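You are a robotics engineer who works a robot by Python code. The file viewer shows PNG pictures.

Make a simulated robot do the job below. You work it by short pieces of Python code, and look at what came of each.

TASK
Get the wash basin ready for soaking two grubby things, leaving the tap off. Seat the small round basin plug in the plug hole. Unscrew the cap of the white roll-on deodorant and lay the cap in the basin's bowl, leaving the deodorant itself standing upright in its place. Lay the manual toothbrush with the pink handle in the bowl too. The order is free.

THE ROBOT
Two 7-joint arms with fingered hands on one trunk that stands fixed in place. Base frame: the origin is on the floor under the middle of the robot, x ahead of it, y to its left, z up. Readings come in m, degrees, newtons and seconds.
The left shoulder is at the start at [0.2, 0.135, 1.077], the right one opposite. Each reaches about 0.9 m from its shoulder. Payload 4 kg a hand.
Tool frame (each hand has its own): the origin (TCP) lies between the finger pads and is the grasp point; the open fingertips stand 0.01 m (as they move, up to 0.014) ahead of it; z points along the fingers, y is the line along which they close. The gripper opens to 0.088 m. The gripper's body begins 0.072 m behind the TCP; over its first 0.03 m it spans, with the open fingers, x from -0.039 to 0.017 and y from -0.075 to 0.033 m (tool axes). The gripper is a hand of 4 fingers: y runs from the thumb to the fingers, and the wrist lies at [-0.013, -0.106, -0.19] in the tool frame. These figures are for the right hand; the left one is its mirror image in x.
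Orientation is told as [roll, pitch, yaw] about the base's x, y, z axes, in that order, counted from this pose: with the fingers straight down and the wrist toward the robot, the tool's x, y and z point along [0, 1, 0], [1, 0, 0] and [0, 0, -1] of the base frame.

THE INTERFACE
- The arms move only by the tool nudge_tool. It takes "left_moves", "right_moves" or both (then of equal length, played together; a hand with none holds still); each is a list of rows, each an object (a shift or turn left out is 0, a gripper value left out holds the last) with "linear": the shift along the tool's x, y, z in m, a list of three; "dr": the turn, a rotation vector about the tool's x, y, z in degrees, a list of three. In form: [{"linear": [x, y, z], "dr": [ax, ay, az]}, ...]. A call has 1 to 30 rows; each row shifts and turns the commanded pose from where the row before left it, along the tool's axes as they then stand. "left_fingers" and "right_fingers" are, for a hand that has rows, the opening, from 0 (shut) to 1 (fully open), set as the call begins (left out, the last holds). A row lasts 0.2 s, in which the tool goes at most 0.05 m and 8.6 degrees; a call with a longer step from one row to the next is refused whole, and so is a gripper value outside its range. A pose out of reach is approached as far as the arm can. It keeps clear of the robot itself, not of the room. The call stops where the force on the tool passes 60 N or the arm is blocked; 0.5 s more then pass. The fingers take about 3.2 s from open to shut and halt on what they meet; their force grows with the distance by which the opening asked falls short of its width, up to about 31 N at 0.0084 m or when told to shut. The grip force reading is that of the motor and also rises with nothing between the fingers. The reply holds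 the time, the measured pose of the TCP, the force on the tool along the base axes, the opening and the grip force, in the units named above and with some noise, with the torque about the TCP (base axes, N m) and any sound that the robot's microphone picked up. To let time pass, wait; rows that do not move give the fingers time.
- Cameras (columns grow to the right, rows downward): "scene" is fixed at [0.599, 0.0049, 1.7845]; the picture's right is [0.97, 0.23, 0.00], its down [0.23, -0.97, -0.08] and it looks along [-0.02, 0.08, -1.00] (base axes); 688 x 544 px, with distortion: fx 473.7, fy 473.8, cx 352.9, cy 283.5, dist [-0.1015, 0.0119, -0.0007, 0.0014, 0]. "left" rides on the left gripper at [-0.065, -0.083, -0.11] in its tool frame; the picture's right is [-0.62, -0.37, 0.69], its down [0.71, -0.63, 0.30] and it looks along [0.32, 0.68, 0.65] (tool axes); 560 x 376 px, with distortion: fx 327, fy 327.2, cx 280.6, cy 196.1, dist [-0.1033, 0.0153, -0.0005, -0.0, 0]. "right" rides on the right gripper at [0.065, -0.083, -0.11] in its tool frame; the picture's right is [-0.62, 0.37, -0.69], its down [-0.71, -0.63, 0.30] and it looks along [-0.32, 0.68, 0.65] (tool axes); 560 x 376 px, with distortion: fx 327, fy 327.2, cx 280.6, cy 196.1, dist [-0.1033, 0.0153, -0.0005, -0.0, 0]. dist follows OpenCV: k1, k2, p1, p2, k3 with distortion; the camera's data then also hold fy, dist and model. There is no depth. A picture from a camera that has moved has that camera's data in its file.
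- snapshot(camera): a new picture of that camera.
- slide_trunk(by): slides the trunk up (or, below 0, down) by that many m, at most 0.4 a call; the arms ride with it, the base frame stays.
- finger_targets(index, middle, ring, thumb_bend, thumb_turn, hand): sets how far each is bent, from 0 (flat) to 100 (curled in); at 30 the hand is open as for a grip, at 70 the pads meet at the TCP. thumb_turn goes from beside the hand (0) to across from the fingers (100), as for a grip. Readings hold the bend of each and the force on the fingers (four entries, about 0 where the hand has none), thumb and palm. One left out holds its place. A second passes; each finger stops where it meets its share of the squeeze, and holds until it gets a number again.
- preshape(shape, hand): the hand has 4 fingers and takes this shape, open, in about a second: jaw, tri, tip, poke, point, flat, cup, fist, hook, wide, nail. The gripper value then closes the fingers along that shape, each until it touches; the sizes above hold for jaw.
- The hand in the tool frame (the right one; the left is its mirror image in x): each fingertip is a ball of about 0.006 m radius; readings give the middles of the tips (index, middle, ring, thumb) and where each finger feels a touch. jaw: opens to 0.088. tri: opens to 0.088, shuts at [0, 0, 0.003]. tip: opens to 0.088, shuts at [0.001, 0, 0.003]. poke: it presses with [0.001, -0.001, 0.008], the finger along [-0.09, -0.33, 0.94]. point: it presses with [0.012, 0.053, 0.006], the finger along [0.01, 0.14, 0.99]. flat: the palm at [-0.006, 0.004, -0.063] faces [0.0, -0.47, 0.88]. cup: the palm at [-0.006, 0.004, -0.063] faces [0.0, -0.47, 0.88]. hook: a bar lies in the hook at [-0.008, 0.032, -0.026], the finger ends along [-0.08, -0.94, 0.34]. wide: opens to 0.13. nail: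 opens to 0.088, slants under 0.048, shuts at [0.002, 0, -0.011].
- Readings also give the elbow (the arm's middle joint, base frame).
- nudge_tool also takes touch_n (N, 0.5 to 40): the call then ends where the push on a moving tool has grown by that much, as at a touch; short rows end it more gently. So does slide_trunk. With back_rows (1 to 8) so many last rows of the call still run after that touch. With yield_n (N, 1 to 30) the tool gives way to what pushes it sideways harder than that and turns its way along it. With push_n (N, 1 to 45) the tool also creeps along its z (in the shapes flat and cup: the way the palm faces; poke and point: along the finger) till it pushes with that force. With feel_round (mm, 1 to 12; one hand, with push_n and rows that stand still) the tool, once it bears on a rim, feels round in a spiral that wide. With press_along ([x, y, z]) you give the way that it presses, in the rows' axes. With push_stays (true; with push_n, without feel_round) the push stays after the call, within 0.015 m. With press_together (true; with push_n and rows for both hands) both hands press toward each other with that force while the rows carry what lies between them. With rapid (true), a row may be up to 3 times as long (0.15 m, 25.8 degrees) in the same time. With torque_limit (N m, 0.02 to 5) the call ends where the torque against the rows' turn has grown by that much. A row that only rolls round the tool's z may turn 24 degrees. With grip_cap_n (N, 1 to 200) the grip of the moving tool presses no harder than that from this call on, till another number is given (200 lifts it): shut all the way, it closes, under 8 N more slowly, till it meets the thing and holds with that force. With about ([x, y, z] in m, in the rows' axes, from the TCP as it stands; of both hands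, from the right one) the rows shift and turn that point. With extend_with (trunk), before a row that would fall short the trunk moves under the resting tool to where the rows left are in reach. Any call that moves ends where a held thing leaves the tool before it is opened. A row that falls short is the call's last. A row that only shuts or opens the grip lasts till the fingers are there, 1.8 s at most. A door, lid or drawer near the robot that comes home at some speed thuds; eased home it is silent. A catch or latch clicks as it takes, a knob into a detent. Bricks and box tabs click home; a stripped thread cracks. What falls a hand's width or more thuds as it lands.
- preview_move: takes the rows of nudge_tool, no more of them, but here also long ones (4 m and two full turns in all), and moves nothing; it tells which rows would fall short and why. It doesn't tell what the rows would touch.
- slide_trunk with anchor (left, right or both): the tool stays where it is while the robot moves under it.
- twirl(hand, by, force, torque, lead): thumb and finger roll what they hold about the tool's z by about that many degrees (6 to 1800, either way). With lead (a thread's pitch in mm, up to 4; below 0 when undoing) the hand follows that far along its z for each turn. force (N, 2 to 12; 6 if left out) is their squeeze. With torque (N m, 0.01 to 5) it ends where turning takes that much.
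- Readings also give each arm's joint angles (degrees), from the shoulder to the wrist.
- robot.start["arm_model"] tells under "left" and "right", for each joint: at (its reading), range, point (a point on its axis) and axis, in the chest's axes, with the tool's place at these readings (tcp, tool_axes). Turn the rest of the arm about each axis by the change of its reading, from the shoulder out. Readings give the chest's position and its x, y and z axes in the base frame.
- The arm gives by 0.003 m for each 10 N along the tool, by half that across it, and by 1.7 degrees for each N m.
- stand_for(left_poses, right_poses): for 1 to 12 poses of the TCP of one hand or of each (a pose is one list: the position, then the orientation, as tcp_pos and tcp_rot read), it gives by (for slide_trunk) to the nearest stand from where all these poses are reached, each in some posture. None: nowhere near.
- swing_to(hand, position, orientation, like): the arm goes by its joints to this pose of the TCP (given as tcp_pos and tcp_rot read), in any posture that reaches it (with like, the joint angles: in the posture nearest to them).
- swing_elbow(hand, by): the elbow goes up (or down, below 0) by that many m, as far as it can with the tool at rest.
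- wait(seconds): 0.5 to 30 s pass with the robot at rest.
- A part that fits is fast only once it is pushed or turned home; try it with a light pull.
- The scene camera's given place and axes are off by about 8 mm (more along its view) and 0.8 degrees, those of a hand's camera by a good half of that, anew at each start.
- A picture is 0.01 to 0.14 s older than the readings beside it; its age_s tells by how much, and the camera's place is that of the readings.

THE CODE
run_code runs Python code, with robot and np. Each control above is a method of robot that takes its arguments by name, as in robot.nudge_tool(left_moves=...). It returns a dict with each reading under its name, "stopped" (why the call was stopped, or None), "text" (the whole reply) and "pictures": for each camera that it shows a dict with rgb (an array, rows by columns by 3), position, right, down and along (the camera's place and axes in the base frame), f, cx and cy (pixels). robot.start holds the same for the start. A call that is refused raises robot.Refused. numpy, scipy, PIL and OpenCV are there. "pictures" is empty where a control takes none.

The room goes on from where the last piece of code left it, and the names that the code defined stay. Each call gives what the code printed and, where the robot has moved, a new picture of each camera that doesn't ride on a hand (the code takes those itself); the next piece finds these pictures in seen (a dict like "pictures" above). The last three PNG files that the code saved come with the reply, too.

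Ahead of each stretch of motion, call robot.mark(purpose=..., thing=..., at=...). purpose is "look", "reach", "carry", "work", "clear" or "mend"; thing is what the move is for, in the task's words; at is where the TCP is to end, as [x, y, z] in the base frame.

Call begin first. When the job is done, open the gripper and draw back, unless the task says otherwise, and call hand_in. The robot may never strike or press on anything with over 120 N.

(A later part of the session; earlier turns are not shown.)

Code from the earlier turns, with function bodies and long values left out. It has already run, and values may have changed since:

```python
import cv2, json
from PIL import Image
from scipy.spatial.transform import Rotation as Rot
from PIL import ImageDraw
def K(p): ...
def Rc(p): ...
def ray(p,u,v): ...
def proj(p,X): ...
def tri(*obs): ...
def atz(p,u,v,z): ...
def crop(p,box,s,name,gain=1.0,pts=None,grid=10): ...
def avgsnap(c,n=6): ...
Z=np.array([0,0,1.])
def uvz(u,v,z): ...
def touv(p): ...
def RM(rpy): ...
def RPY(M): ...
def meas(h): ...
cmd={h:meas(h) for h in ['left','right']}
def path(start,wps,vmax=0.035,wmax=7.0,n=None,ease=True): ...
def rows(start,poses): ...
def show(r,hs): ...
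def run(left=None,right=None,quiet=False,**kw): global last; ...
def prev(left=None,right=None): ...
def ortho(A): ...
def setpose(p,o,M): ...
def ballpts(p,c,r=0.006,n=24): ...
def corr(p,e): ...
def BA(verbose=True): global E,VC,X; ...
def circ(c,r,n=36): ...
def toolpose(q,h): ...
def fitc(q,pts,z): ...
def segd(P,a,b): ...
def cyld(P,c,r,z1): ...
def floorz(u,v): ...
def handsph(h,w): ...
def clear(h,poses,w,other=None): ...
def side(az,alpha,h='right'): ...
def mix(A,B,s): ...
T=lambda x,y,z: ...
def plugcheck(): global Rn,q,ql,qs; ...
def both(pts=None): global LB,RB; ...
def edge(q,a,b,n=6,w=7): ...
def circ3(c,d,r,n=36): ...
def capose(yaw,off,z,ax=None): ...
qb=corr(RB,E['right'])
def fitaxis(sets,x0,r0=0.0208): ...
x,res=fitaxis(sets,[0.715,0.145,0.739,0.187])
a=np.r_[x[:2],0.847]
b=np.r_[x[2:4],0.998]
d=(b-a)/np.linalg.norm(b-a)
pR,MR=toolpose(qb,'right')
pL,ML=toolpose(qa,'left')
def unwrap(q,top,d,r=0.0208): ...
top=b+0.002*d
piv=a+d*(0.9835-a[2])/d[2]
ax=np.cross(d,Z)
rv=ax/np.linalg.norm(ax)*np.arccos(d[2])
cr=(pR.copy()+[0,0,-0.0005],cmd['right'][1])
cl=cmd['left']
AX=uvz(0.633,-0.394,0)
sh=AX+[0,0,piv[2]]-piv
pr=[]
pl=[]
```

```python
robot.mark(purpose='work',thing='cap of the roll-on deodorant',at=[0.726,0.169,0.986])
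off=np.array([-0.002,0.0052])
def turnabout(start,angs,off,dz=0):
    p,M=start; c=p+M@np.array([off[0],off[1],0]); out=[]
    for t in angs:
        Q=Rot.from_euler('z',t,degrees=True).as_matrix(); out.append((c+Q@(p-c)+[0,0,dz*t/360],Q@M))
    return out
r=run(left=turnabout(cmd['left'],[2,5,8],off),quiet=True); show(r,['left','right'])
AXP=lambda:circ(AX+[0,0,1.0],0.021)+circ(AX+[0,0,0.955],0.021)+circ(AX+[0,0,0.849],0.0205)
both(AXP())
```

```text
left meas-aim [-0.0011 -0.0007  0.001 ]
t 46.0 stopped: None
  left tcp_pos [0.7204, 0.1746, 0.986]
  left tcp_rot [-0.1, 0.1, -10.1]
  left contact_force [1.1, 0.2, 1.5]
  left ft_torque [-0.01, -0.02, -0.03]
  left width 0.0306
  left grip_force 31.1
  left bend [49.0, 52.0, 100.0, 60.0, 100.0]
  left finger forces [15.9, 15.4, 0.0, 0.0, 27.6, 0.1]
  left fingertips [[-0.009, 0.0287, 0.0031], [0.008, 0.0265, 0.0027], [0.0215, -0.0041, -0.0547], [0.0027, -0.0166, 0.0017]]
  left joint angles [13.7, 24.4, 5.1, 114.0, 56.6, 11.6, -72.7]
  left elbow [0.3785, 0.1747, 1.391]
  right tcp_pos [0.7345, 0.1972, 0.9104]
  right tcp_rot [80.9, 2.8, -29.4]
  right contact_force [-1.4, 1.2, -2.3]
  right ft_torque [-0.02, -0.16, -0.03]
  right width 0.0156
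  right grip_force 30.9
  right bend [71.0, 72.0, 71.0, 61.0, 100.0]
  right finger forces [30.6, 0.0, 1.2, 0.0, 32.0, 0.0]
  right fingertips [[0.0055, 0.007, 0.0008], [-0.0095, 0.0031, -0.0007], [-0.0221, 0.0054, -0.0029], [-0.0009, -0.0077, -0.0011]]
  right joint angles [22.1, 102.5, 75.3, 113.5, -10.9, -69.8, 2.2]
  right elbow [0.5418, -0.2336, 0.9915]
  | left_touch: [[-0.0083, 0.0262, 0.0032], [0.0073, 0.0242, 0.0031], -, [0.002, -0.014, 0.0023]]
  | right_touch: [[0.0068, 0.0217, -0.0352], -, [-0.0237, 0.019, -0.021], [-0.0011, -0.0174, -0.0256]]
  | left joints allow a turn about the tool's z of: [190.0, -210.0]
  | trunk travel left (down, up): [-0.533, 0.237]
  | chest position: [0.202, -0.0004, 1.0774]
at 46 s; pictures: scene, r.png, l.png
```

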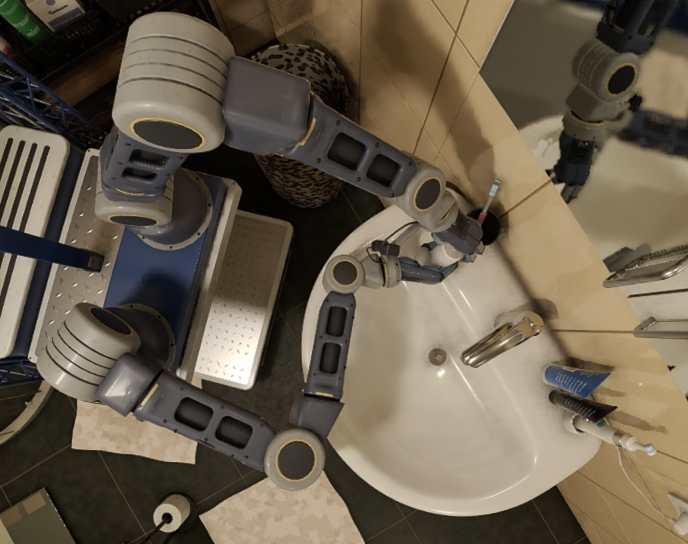

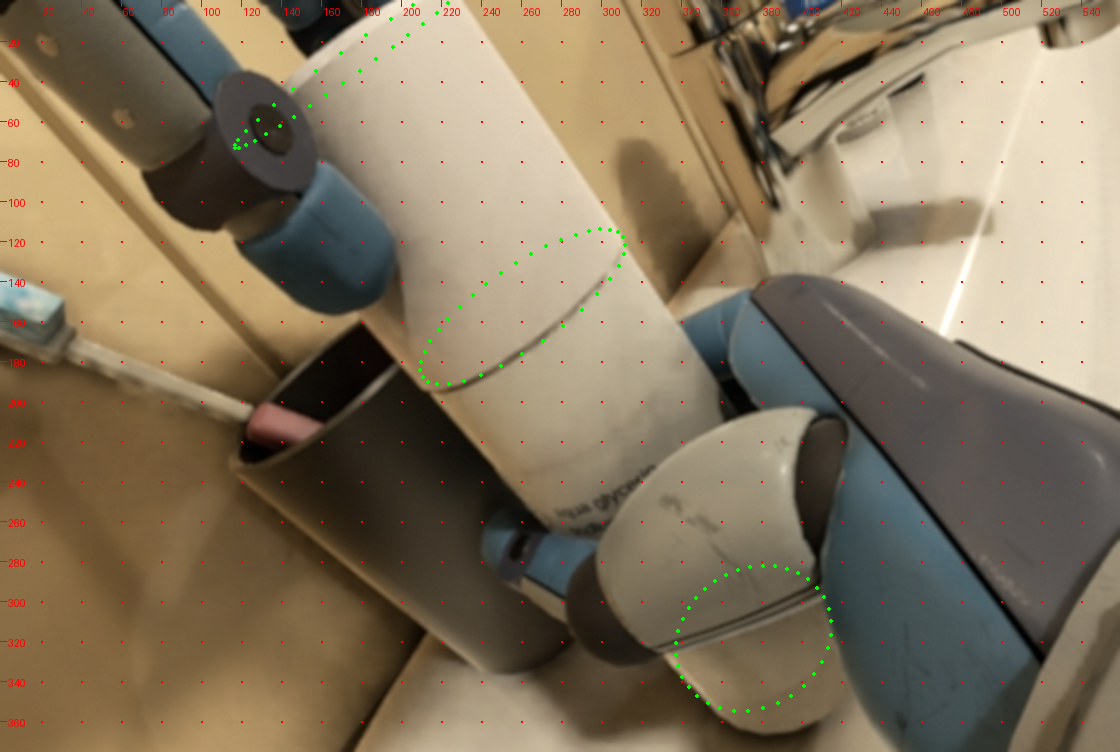

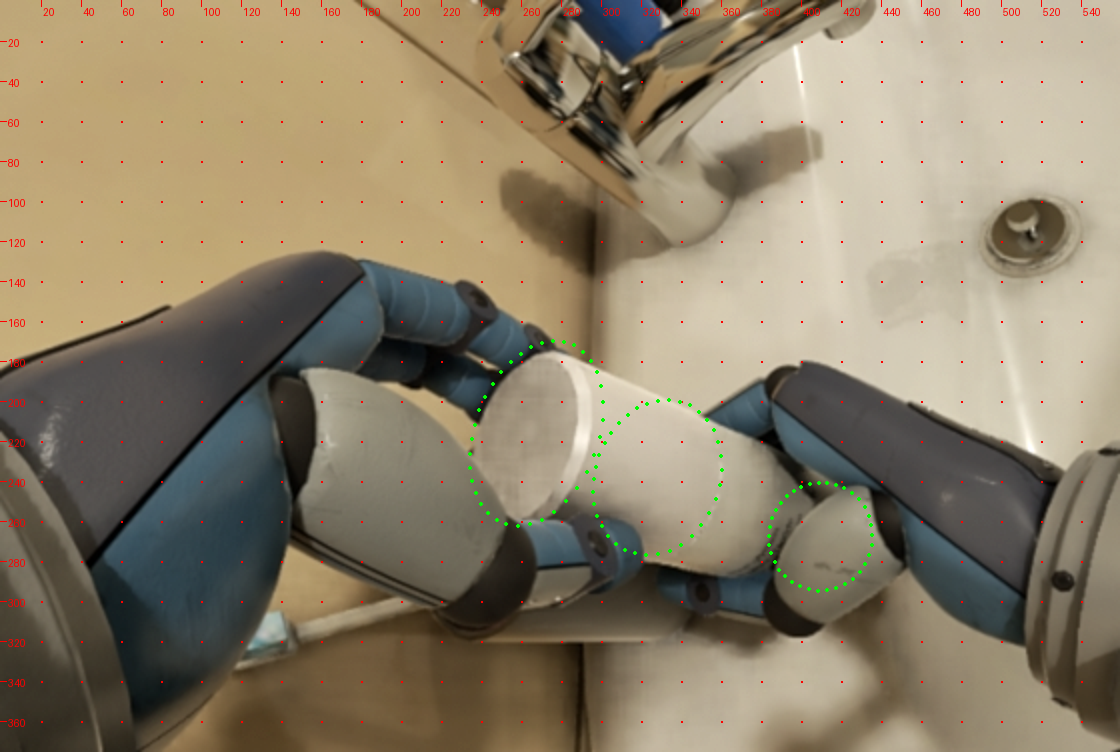

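```python
off=np.array([-0.0005,0.005])
r=run(left=turnabout(cmd['left'],[3,8,15,22,29,35],off,0.003),quiet=True); show(r,['left','right'])
both(AXP())
```

```text
left meas-aim [-0.002  -0.0013 -0.0016]
t 47.6 stopped: None
  left tcp_pos [0.7196, 0.171, 0.9837]
  left tcp_rot [0.1, 0.8, 24.2]
  left contact_force [-5.0, -3.0, 1.2]
  left ft_torque [-0.16, 0.37, -0.42]
  left width 0.0299
  left grip_force 30.9
  left bend [51.0, 52.0, 100.0, 60.0, 100.0]
  left finger forces [20.1, 13.3, 0.0, 0.0, 36.1, 0.0]
  left fingertips [[-0.0084, 0.0277, 0.0027], [0.0063, 0.026, 0.0032], [0.0215, -0.0041, -0.0547], [0.0052, -0.0172, 0.0021]]
  left joint angles [-37.7, 32.3, -49.1, 114.9, 50.5, 12.0, -22.1]
  left elbow [0.3882, 0.0283, 1.3726]
  right tcp_pos [0.736, 0.1973, 0.9117]
  right tcp_rot [80.9, 3.0, -28.9]
  right contact_force [5.0, 4.2, -1.4]
  right ft_torque [-0.02, -0.05, 0.5]
  right width 0.0143
  right grip_force 31.4
  right bend [72.0, 72.0, 71.0, 63.0, 100.0]
  right finger forces [24.2, 0.1, 4.5, 0.1, 25.0, 0.0]
  right fingertips [[0.0039, 0.004, -0.0002], [-0.0095, 0.0031, -0.0007], [-0.0224, 0.0056, -0.0032], [0.0021, -0.0047, -0.0021]]
  right joint angles [22.4, 102.2, 75.3, 113.2, -10.6, -68.6, 2.2]
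  right elbow [0.5394, -0.2349, 0.9919]
  | left_touch: [[-0.0065, 0.024, 0.0029], [0.0046, 0.0233, 0.0023], -, [0.0049, -0.0159, 0.0013]]
  | right_touch: [[0.0067, 0.0196, -0.0424], -, [-0.025, 0.0214, -0.0473], [0.0018, -0.0181, -0.0308]]
  | left joints allow a turn about the tool's z of: [220.0, -170.0]
  | trunk travel left (down, up): [-0.533, 0.237]
  | chest position: [0.202, -0.0005, 1.0774]
at 48 s; pictures: scene, r.png, l.png
```

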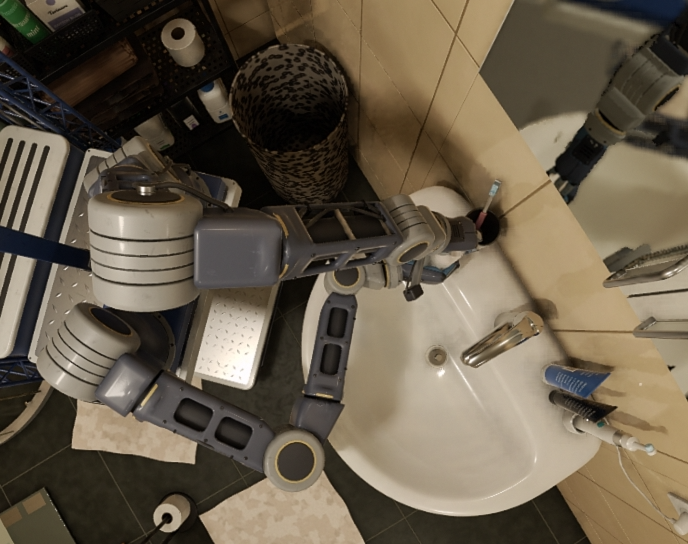

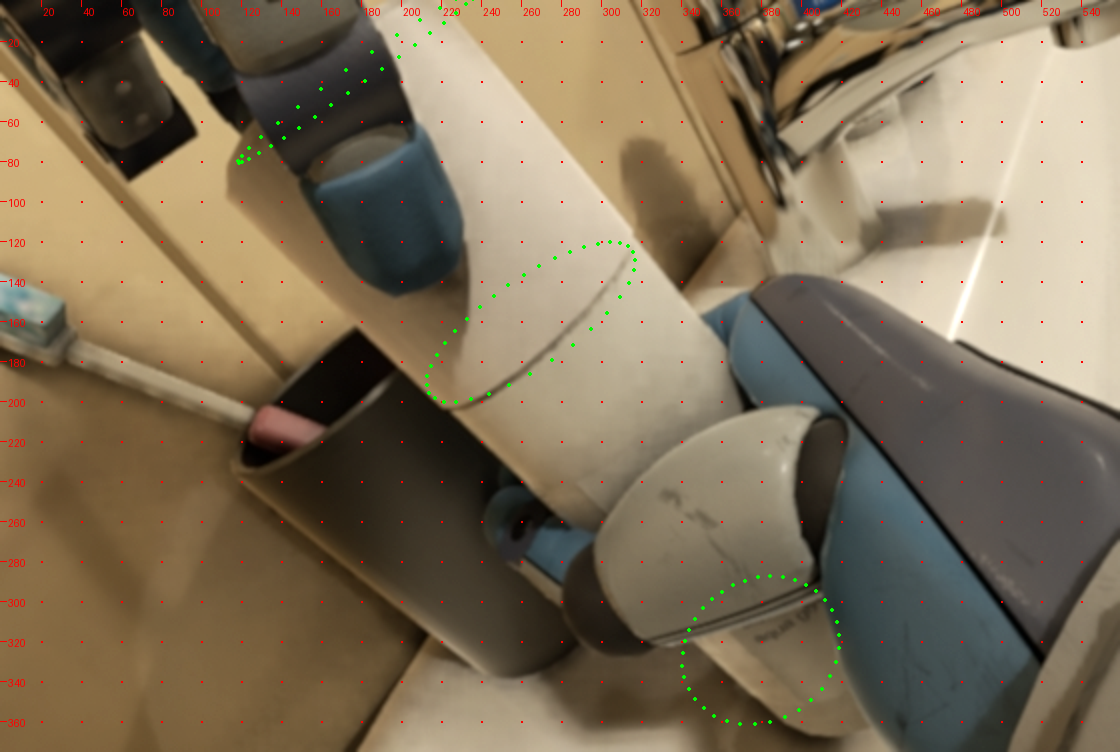

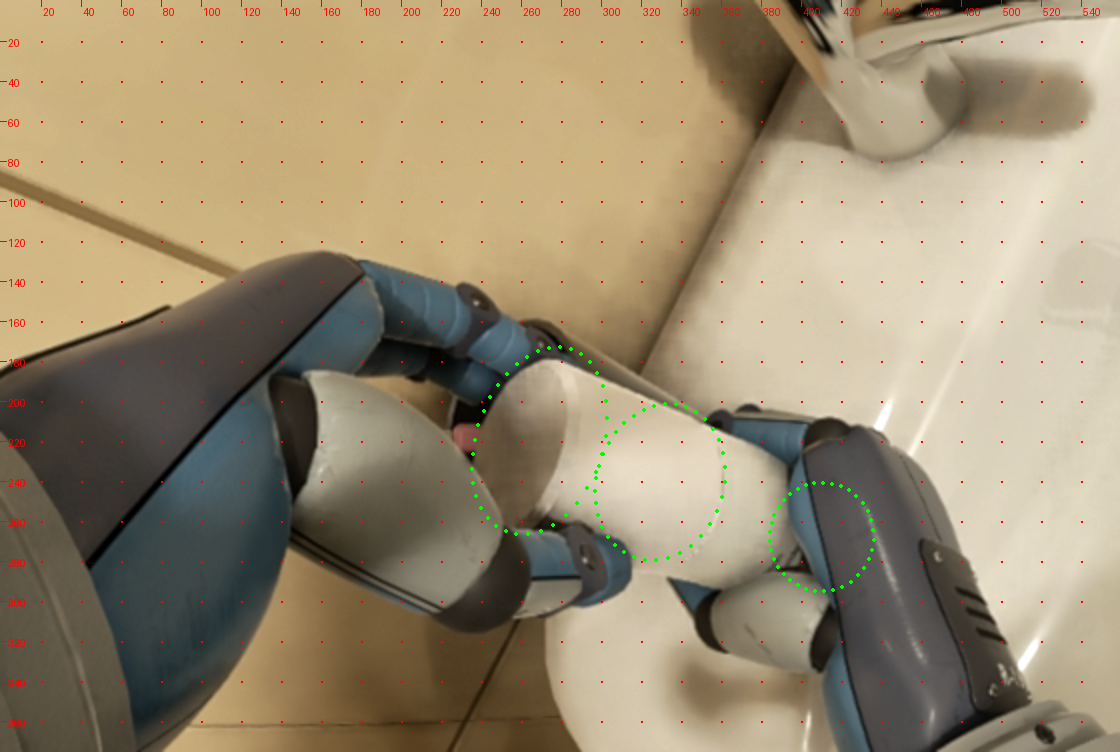

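```python
qa=corr(LB,E['left']); qb=corr(RB,E['right'])
sets=[(qb,edge(qb,(120,104),(268,246),8))),(qb,edge(qb,(235,20),(365,187),8)),(qb,edge(qb,(350,324),(380,351),3,4)),(qa,edge(qa,(290,182),(380,226),6,3)),(qa,edge(qa,(335,288),(360,292),3,3))] if False else None
```

```text
Traceback (most recent call last):
  File "code43", line 3
    sets=[(qb,edge(qb,(120,104),(268,246),8))),(qb,edge(qb,(235,20),(365,187),8)),(qb,edge(qb,(350,324),(380,351),3,4)),(qa,edge(qa,(290,182),(380,226),6,3)),(qa,edge(qa,(335,288),(360,292),3,3))] if False else None
                                             ^
SyntaxError: closing parenthesis ')' does not match opening parenthesis '['
at 48 s; pictures: none, as the robot has not moved
```

```python
qa=corr(LB,E['left']); qb=corr(RB,E['right'])
sets=[(qb,edge(qb,(120,104),(268,246),8)),(qb,edge(qb,(235,20),(365,187),8)),(qb,edge(qb,(350,324),(380,351),3,4)),(qa,edge(qa,(290,182),(380,226),6,3)),(qa,edge(qa,(335,288),(360,292),3,3))]
def report(sets,x0):
    global a,b,d,pR,MR,pL,ML,x
    x,res=fitaxis(sets,x0); print(x,res.round(4))
    a=np.r_[x[:2],0.847]; b=np.r_[x[2:4],0.998]; d=(b-a)/np.linalg.norm(b-a); print('tilt',np.degrees(np.arccos(d[2])),d,'az',np.degrees(np.arctan2(d[1],d[0])))
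    pR,MR=toolpose(qb,'right'); pL,ML=toolpose(qa,'left')
    dr_=MR.T@d; ar=MR.T@(a-pR); print('in right: dir',dr_,'at x=0',ar-dr_*ar[0]/dr_[0])
    dl=ML.T@d; al=ML.T@(a-pL); print('in left: dir',dl,'at z=.003',al-dl*(al[2]-0.003)/dl[2])
    print('left',pL,cmd['left'][0],'right',pR,cmd['right'][0])
report(sets,[0.715,0.15,0.726,0.172])
pts=circ3(b-0.151*d,d,x[4])+circ3(b,d,x[4])+circ3(b-0.045*d,d,x[4])
crop(qb,(100,0,450,376),3,'r.png',1.3,grid=20,pts=pts); crop(qa,(180,140,500,376),3,'l.png',1.2,grid=20,pts=pts)
Image.fromarray(np.vstack([unwrap(VC['LA'],X['cap'],Z),unwrap(qb,b,d),unwrap(qa,b,d)])).save('s.png')
```

```text
[0.711  0.1498 0.7262 0.1738 0.0208] [ 0.      0.0002  0.0001  0.0004  0.0004 -0.0002 -0.0002  0.0001  0.0001  0.0001  0.0002  0.0003  0.0003 -0.0002 -0.0001 -0.0024 -0.0001 -0.0001 -0.0004
  0.0002  0.0002  0.0002  0.0001 -0.0004 -0.0005 -0.0001 -0.0001  0.0001  0.0001]
tilt 10.664745728182277 [0.0989 0.1564 0.9827] az 57.71236153418629
in right: dir [ 0.9989 -0.0401  0.0246] at x=0 [ 0.      0.0001 -0.0403]
in left: dir [ 0.1045  0.1422 -0.9843] at z=.003 [-0.0019  0.0043  0.003 ]
left [0.7199 0.1711 0.9845] [0.7216 0.1723 0.9853] right [0.737  0.1961 0.9116] [0.7372 0.196  0.911 ]
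at 48 s; pictures: r.png, l.png, s.png
```

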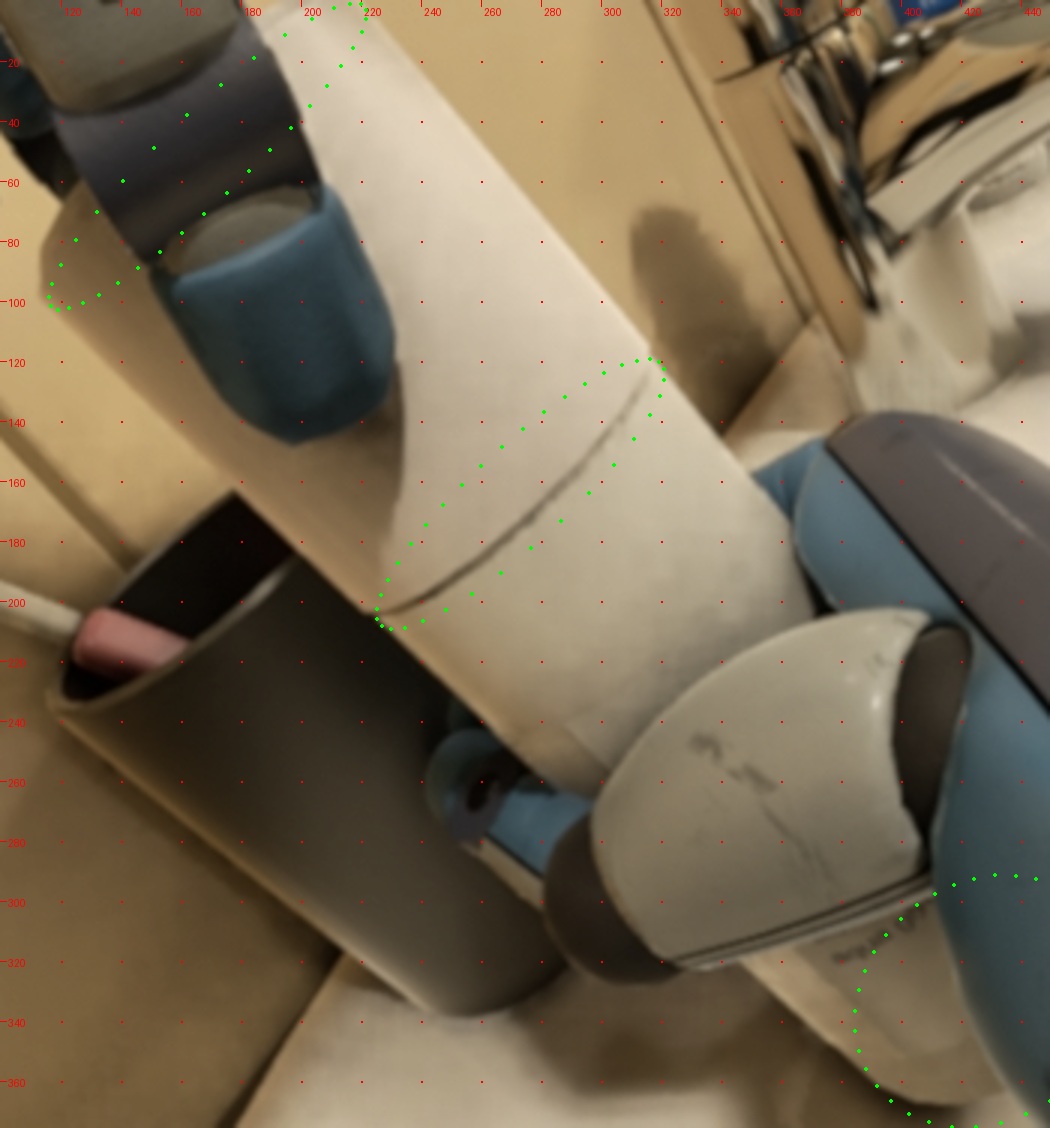

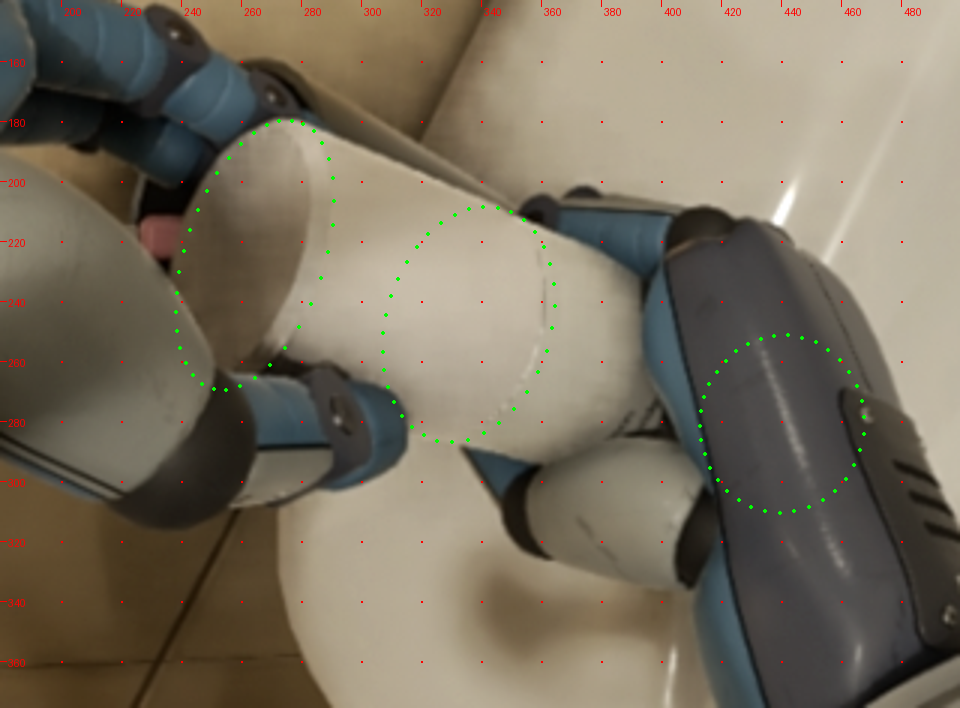

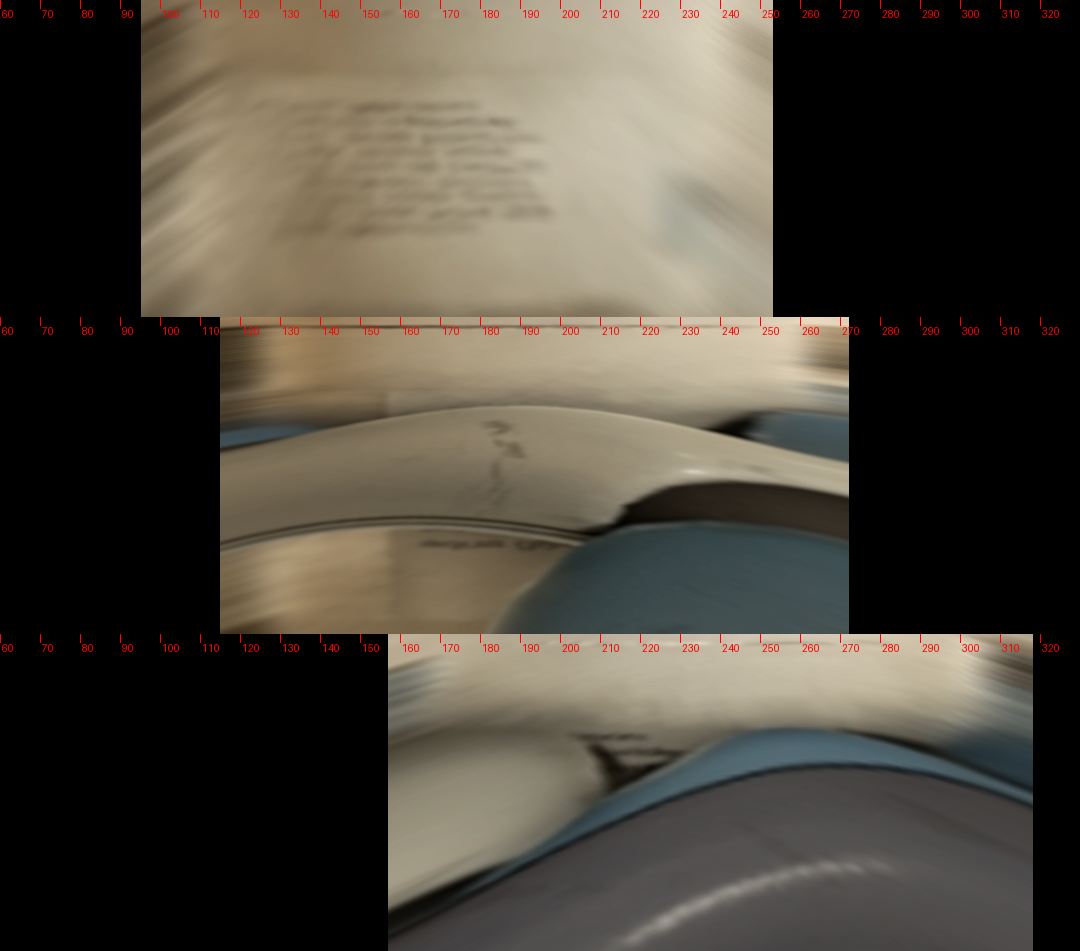

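```python
cl=cmd['left']; piv=a+d*(0.982-a[2])/d[2]
offt=np.array([-0.001,0.0045,0.003]); c0=cl[0]+cl[1]@offt; print(piv,c0)
D=d.copy(); ax=np.cross(Z,D); rv=ax/np.linalg.norm(ax)*np.arccos(D[2]); QT=Rot.from_rotvec(rv).as_matrix()
PIV=piv+[0,0,0.0008]
def cappose(yaw,lift=0.0,s=1.0,o=None,c=None):
    M=Rot.from_rotvec(rv*s).as_matrix()@RM([0,0,yaw]); return ((PIV if c is None else c)+lift*D-M@(offt if o is None else o),M)
test=[cappose(y) for y in range(-40,131,10)]
clear('left',test,0.055,('right',[cmd['right']],0.004)); prev(left=test)
ps=[cappose(25+t,0,s,c=c0+(PIV-c0)*s) for t,s in [(0,0.2),(1,0.6),(4,0.9),(9,1),(15,1),(21,1),(27,1),(32,1)]]
r=run(left=ps,quiet=True); show(r,['left','right'])
both(circ3(b,d,0.021))
qa=corr(LB,E['left']); qb=corr(RB,E['right'])
Image.fromarray(np.vstack([unwrap(qb,b,d),unwrap(qa,b,d)])).save('s.png')
```

```text
[0.7246 0.1713 0.982 ] [0.7261 0.1733 0.9823]
left {'wall': (0.02, 'cam', 17), 'basin': (0.123, 'tip', 7), 'spout': (0.14, 'ttip', 17), 'lever': (0.11, 'cam', 15), 'tap': (0.095, 'cam', 16), 'deo': (-0.017, 'tip', 9), 'cup': (0.019, 'tip', 5), 'brush': (0.049, 'fing', 7), 'plug': (0.289, 'ttip', 16), 'other': (0.039, 'ttip', 10)}
every row is in reach
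left fingertips at the last pose, as now bent (base frame): [[0.714, 0.192, 0.98], [0.704, 0.183, 0.983], [0.718, 0.159, 1.044], [0.732, 0.149, 0.986]]
left meas-aim [-0.0013 -0.0015  0.    ]
t 49.7 stopped: None
  left tcp_pos [0.7204, 0.1671, 0.9866]
  left tcp_rot [-0.1, 10.4, 56.1]
  left contact_force [-0.6, 2.4, 0.1]
  left ft_torque [0.04, -0.06, -0.57]
  left width 0.0302
  left grip_force 31.0
  left bend [51.0, 53.0, 100.0, 60.0, 100.0]
  left finger forces [19.5, 13.4, 0.1, 0.0, 31.7, 0.1]
  left fingertips [[-0.0071, 0.0266, 0.0033], [0.0054, 0.0249, 0.0033], [0.0215, -0.0041, -0.0547], [0.0017, -0.0188, 0.0016]]
  left joint angles [-48.8, 52.0, -72.5, 102.9, 44.2, 42.9, 21.0]
  left elbow [0.4191, -0.059, 1.2922]
  right tcp_pos [0.7352, 0.1959, 0.9113]
  right tcp_rot [80.7, 3.3, -28.5]
  right contact_force [-0.9, -1.0, 1.2]
  right ft_torque [0.09, 0.06, 0.59]
  right width 0.0134
  right grip_force 30.9
  right bend [72.0, 72.0, 74.0, 63.0, 100.0]
  right finger forces [23.5, 0.0, 3.4, 0.1, 31.6, 1.1]
  right fingertips [[0.003, 0.0044, -0.0001], [-0.0095, 0.0031, -0.0007], [-0.0217, -0.0014, -0.0066], [0.0013, -0.0038, -0.0022]]
  right joint angles [22.7, 102.1, 75.2, 113.7, -10.5, -68.4, 2.3]
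  right elbow [0.5362, -0.2381, 0.9942]
  | left_touch: [[-0.0055, 0.0249, 0.0027], [0.0056, 0.0216, 0.0029], -, [0.0026, -0.0163, 0.0021]]
  | right_touch: [[0.006, 0.0202, -0.0436], -, [-0.0249, 0.0189, -0.0482], [0.001, -0.0183, -0.0329]]
  | left joints allow a turn about the tool's z of: [220.0, -100.0]
  | trunk travel left (down, up): [-0.533, 0.237]
  | chest position: [0.2021, -0.0006, 1.0774]
at 50 s; pictures: scene, r.png, l.png, s.png
```

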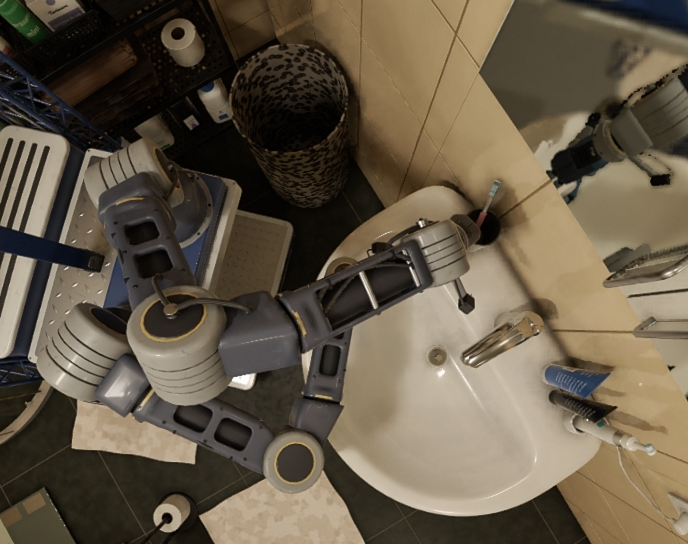

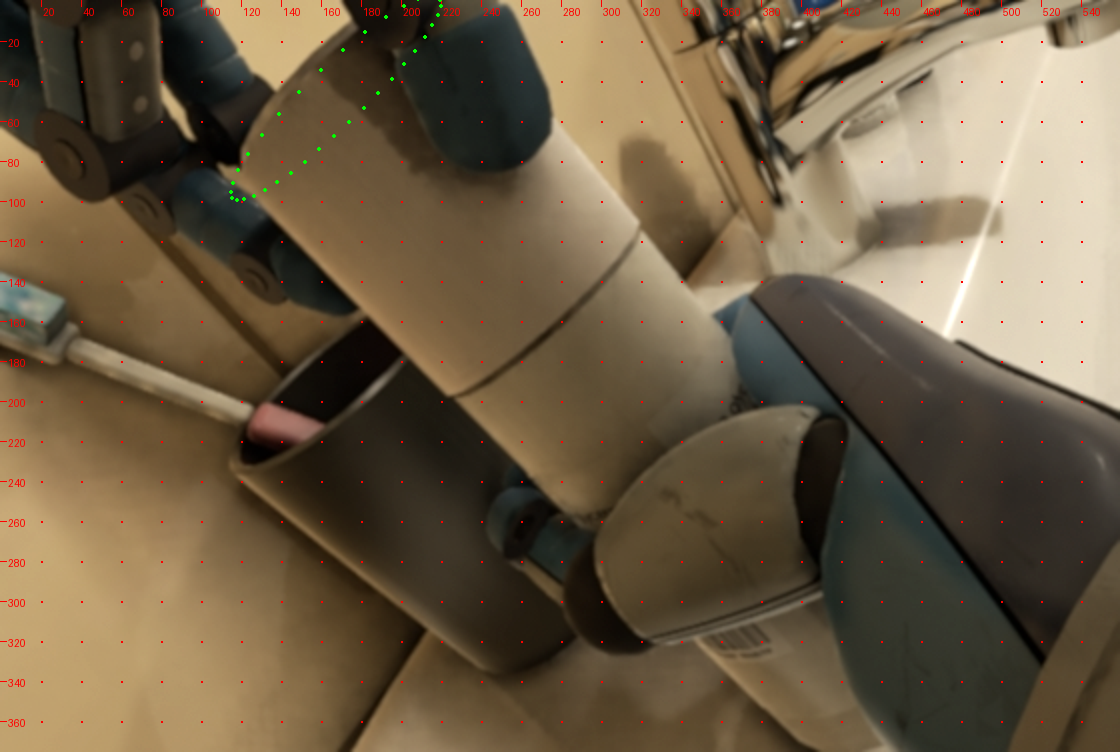

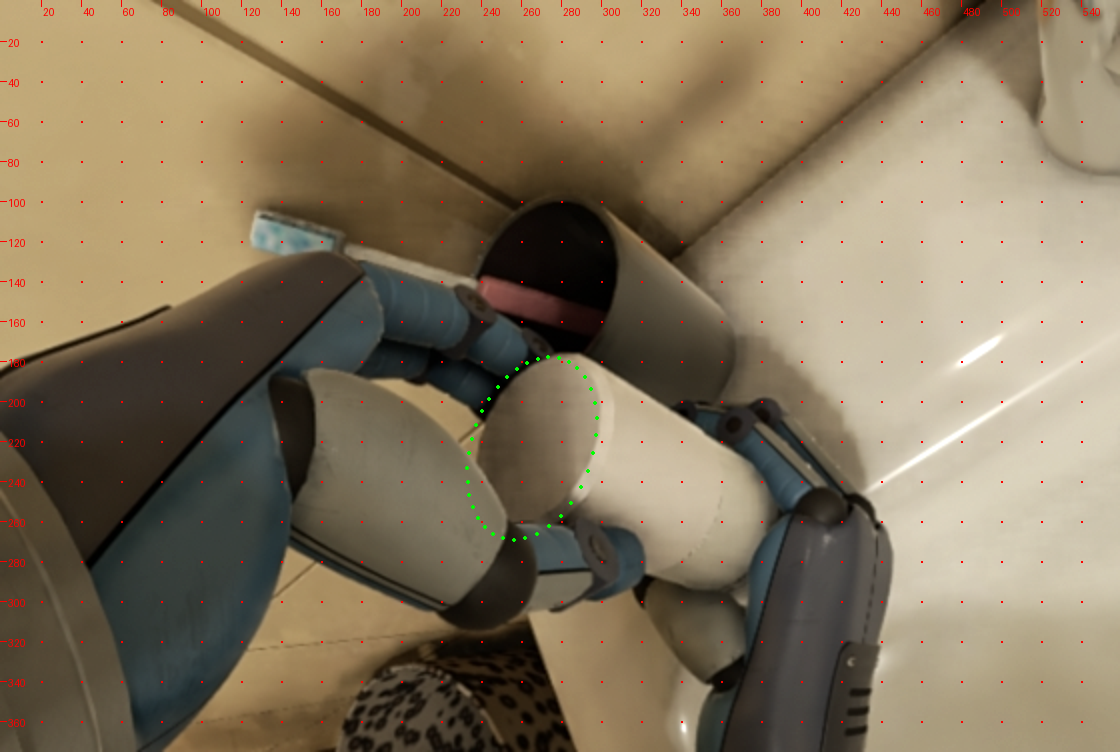

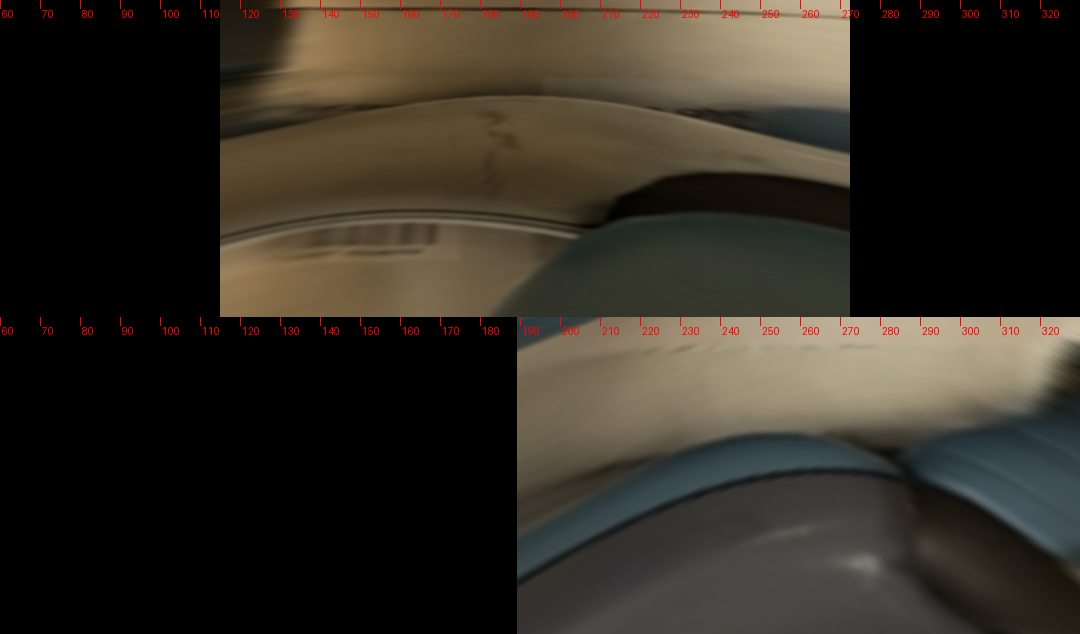

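```python
robot.mark(purpose='work',thing='roll-on deodorant',at=[0.737,0.196,0.911])
last=robot.finger_targets(index=95,middle=95,ring=95,thumb_bend=90,hand='right'); show(last,['left','right'])
both(circ3(b,d,0.021))
```

```text
t 51.0 stopped: None
  left tcp_pos [0.7196, 0.1673, 0.9855]
  left tcp_rot [-0.1, 10.5, 56.1]
  left contact_force [-0.6, 3.3, 0.1]
  left ft_torque [-0.05, 0.02, -0.54]
  left width 0.031
  left grip_force 31.2
  left bend [49.0, 54.0, 100.0, 60.0, 100.0]
  left finger forces [19.9, 10.6, 0.0, 0.1, 30.0, 0.0]
  left fingertips [[-0.0061, 0.0289, 0.0027], [0.0103, 0.024, 0.0026], [0.0215, -0.0041, -0.0547], [-0.0002, -0.0181, 0.0022]]
  left joint angles [-48.6, 51.9, -72.4, 102.8, 44.1, 43.0, 20.9]
  left elbow [0.4191, -0.059, 1.2922]
  right tcp_pos [0.7354, 0.1957, 0.9112]
  right tcp_rot [81.2, 3.3, -28.6]
  right contact_force [0.4, -2.7, 0.2]
  right ft_torque [0.23, 0.05, 0.61]
  right width 0.0
  right grip_force 61.9
  right bend [77.0, 85.0, 83.0, 64.0, 100.0]
  right finger forces [26.5, 14.4, 28.1, 0.1, 53.5, 0.0]
  right fingertips [[0.0049, -0.0043, -0.0081], [-0.0082, -0.0145, -0.0218], [-0.0202, -0.013, -0.0226], [0.0017, -0.0139, 0.0028]]
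  right joint angles [22.8, 102.3, 75.2, 113.7, -10.9, -68.3, 2.5]
  right elbow [0.5389, -0.2393, 0.9898]
  | left_mean force: [-0.6, 2.71, 0.23]
  | left_touch: [[-0.0063, 0.0266, 0.0023], [0.0081, 0.0221, 0.0017], -, [-0.001, -0.015, 0.0018]]
  | right_mean force: [0.48, -2.66, 0.24]
  | right_touch: [[0.0099, 0.0187, -0.0418], [-0.0069, -0.0121, -0.0241], [-0.0238, 0.0185, -0.0432], [0.0048, -0.0222, -0.0488]]
  | trunk travel left (down, up): [-0.533, 0.237]
  | chest position: [0.2021, -0.0006, 1.0774]
at 51 s; pictures: scene, r.png, l.png
```

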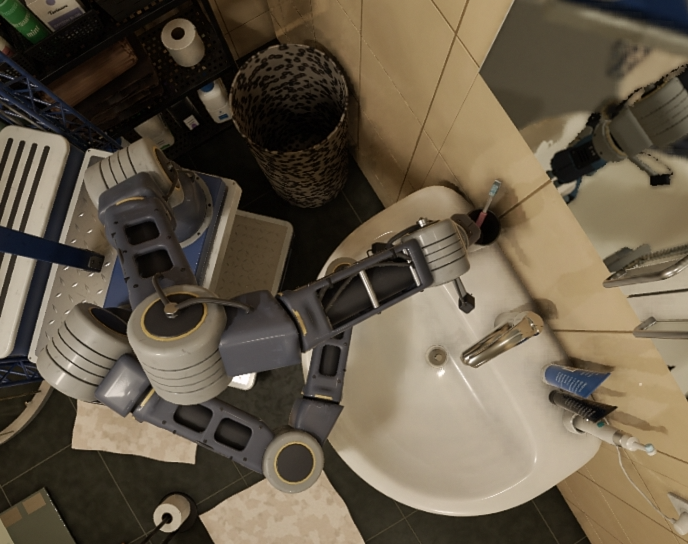

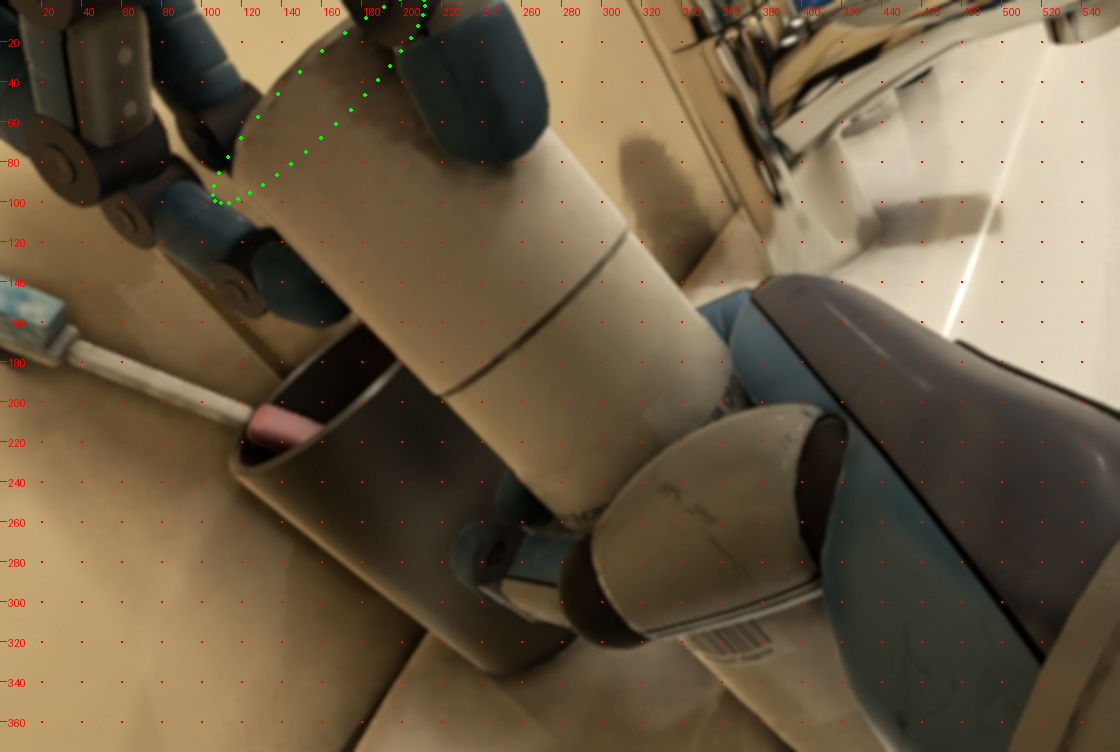

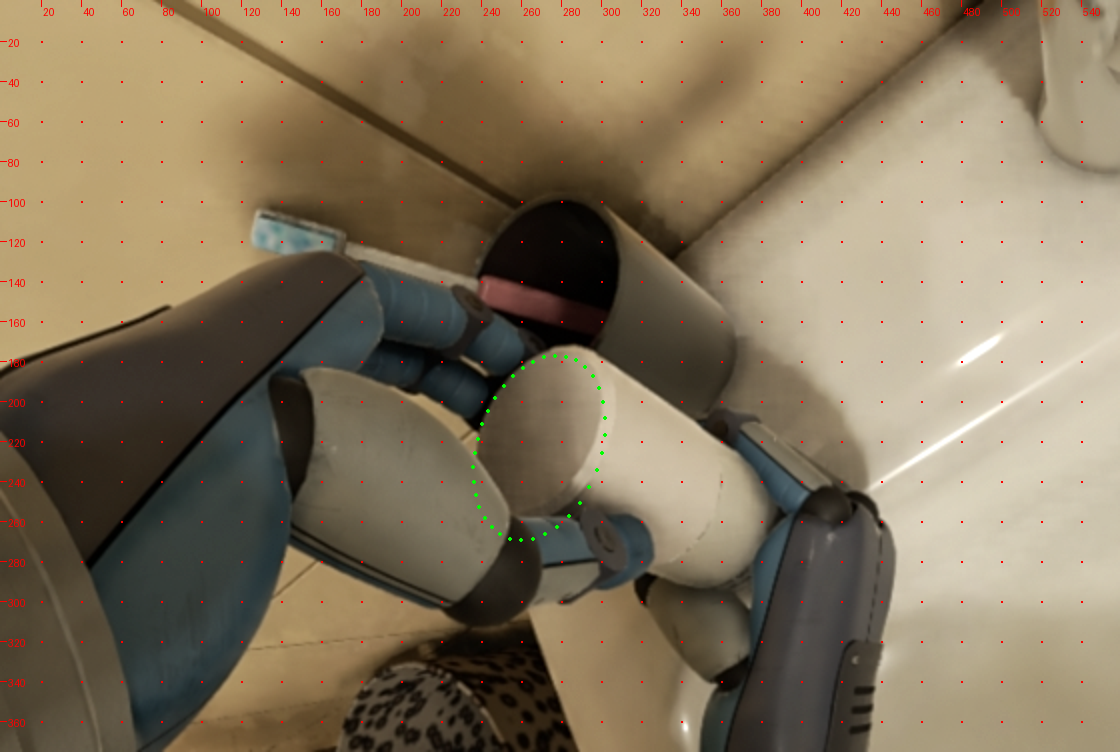

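```python
robot.mark(purpose='work',thing='cap of the roll-on deodorant',at=[0.723,0.168,0.986])
u0=unwrap(corr(RB,E['right']),b,d)
ps=[cappose(57+t) for t in (3,8,15,22,28,33)]
r=run(left=ps,quiet=True); show(r,['left','right'])
both(circ3(b,d,0.021))
qa=corr(LB,E['left']); qb=corr(RB,E['right'])
Image.fromarray(np.vstack([u0,unwrap(qb,b,d)])).save('s.png')
```

```text
left meas-aim [-0.0034  0.0003 -0.0003]
t 52.8 stopped: None
  left tcp_pos [0.7206, 0.1676, 0.9863]
  left tcp_rot [6.3, 8.5, 90.9]
  left contact_force [-4.4, 0.4, 0.4]
  left ft_torque [0.23, 0.2, -0.05]
  left width 0.0299
  left grip_force 30.9
  left bend [49.0, 57.0, 100.0, 59.0, 94.0]
  left finger forces [18.3, 18.3, 0.0, 0.0, 28.6, 0.0]
  left fingertips [[-0.0037, 0.0302, 0.003], [0.0102, 0.0215, 0.0019], [0.0215, -0.0041, -0.0547], [-0.011, -0.0158, 0.0018]]
  left joint angles [-46.4, 66.7, -81.6, 87.9, 39.2, 71.0, 56.2]
  left elbow [0.4573, -0.0816, 1.2167]
  right tcp_pos [0.7382, 0.195, 0.9091]
  right tcp_rot [80.3, 3.1, -29.3]
  right contact_force [4.9, -0.3, -1.3]
  right ft_torque [-0.15, 0.06, 0.16]
  right width 0.0
  right grip_force 59.4
  right bend [77.0, 85.0, 83.0, 64.0, 100.0]
  right finger forces [24.3, 19.5, 26.1, 0.0, 49.4, 0.2]
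  right fingertips [[0.0049, -0.0043, -0.0081], [-0.0083, -0.0138, -0.023], [-0.0214, -0.0129, -0.0229], [0.0005, -0.0144, 0.0029]]
  right joint angles [22.2, 102.2, 75.2, 113.3, -10.1, -69.3, 2.0]
  right elbow [0.5381, -0.233, 0.9932]
  | left_touch: [[-0.0043, 0.0274, 0.0032], [0.0075, 0.0195, 0.0063], -, [-0.0104, -0.0137, 0.0028]]
  | right_touch: [[0.0092, 0.0194, -0.0404], [-0.008, -0.0128, -0.0251], [-0.024, 0.0179, -0.0442], [0.0043, -0.0221, -0.0484]]
  | left joints allow a turn about the tool's z of: [250.0, -70.0]
  | trunk travel left (down, up): [-0.533, 0.237]
  | chest position: [0.2018, -0.0005, 1.0786]
at 53 s; pictures: scene, r.png, l.png, s.png
```

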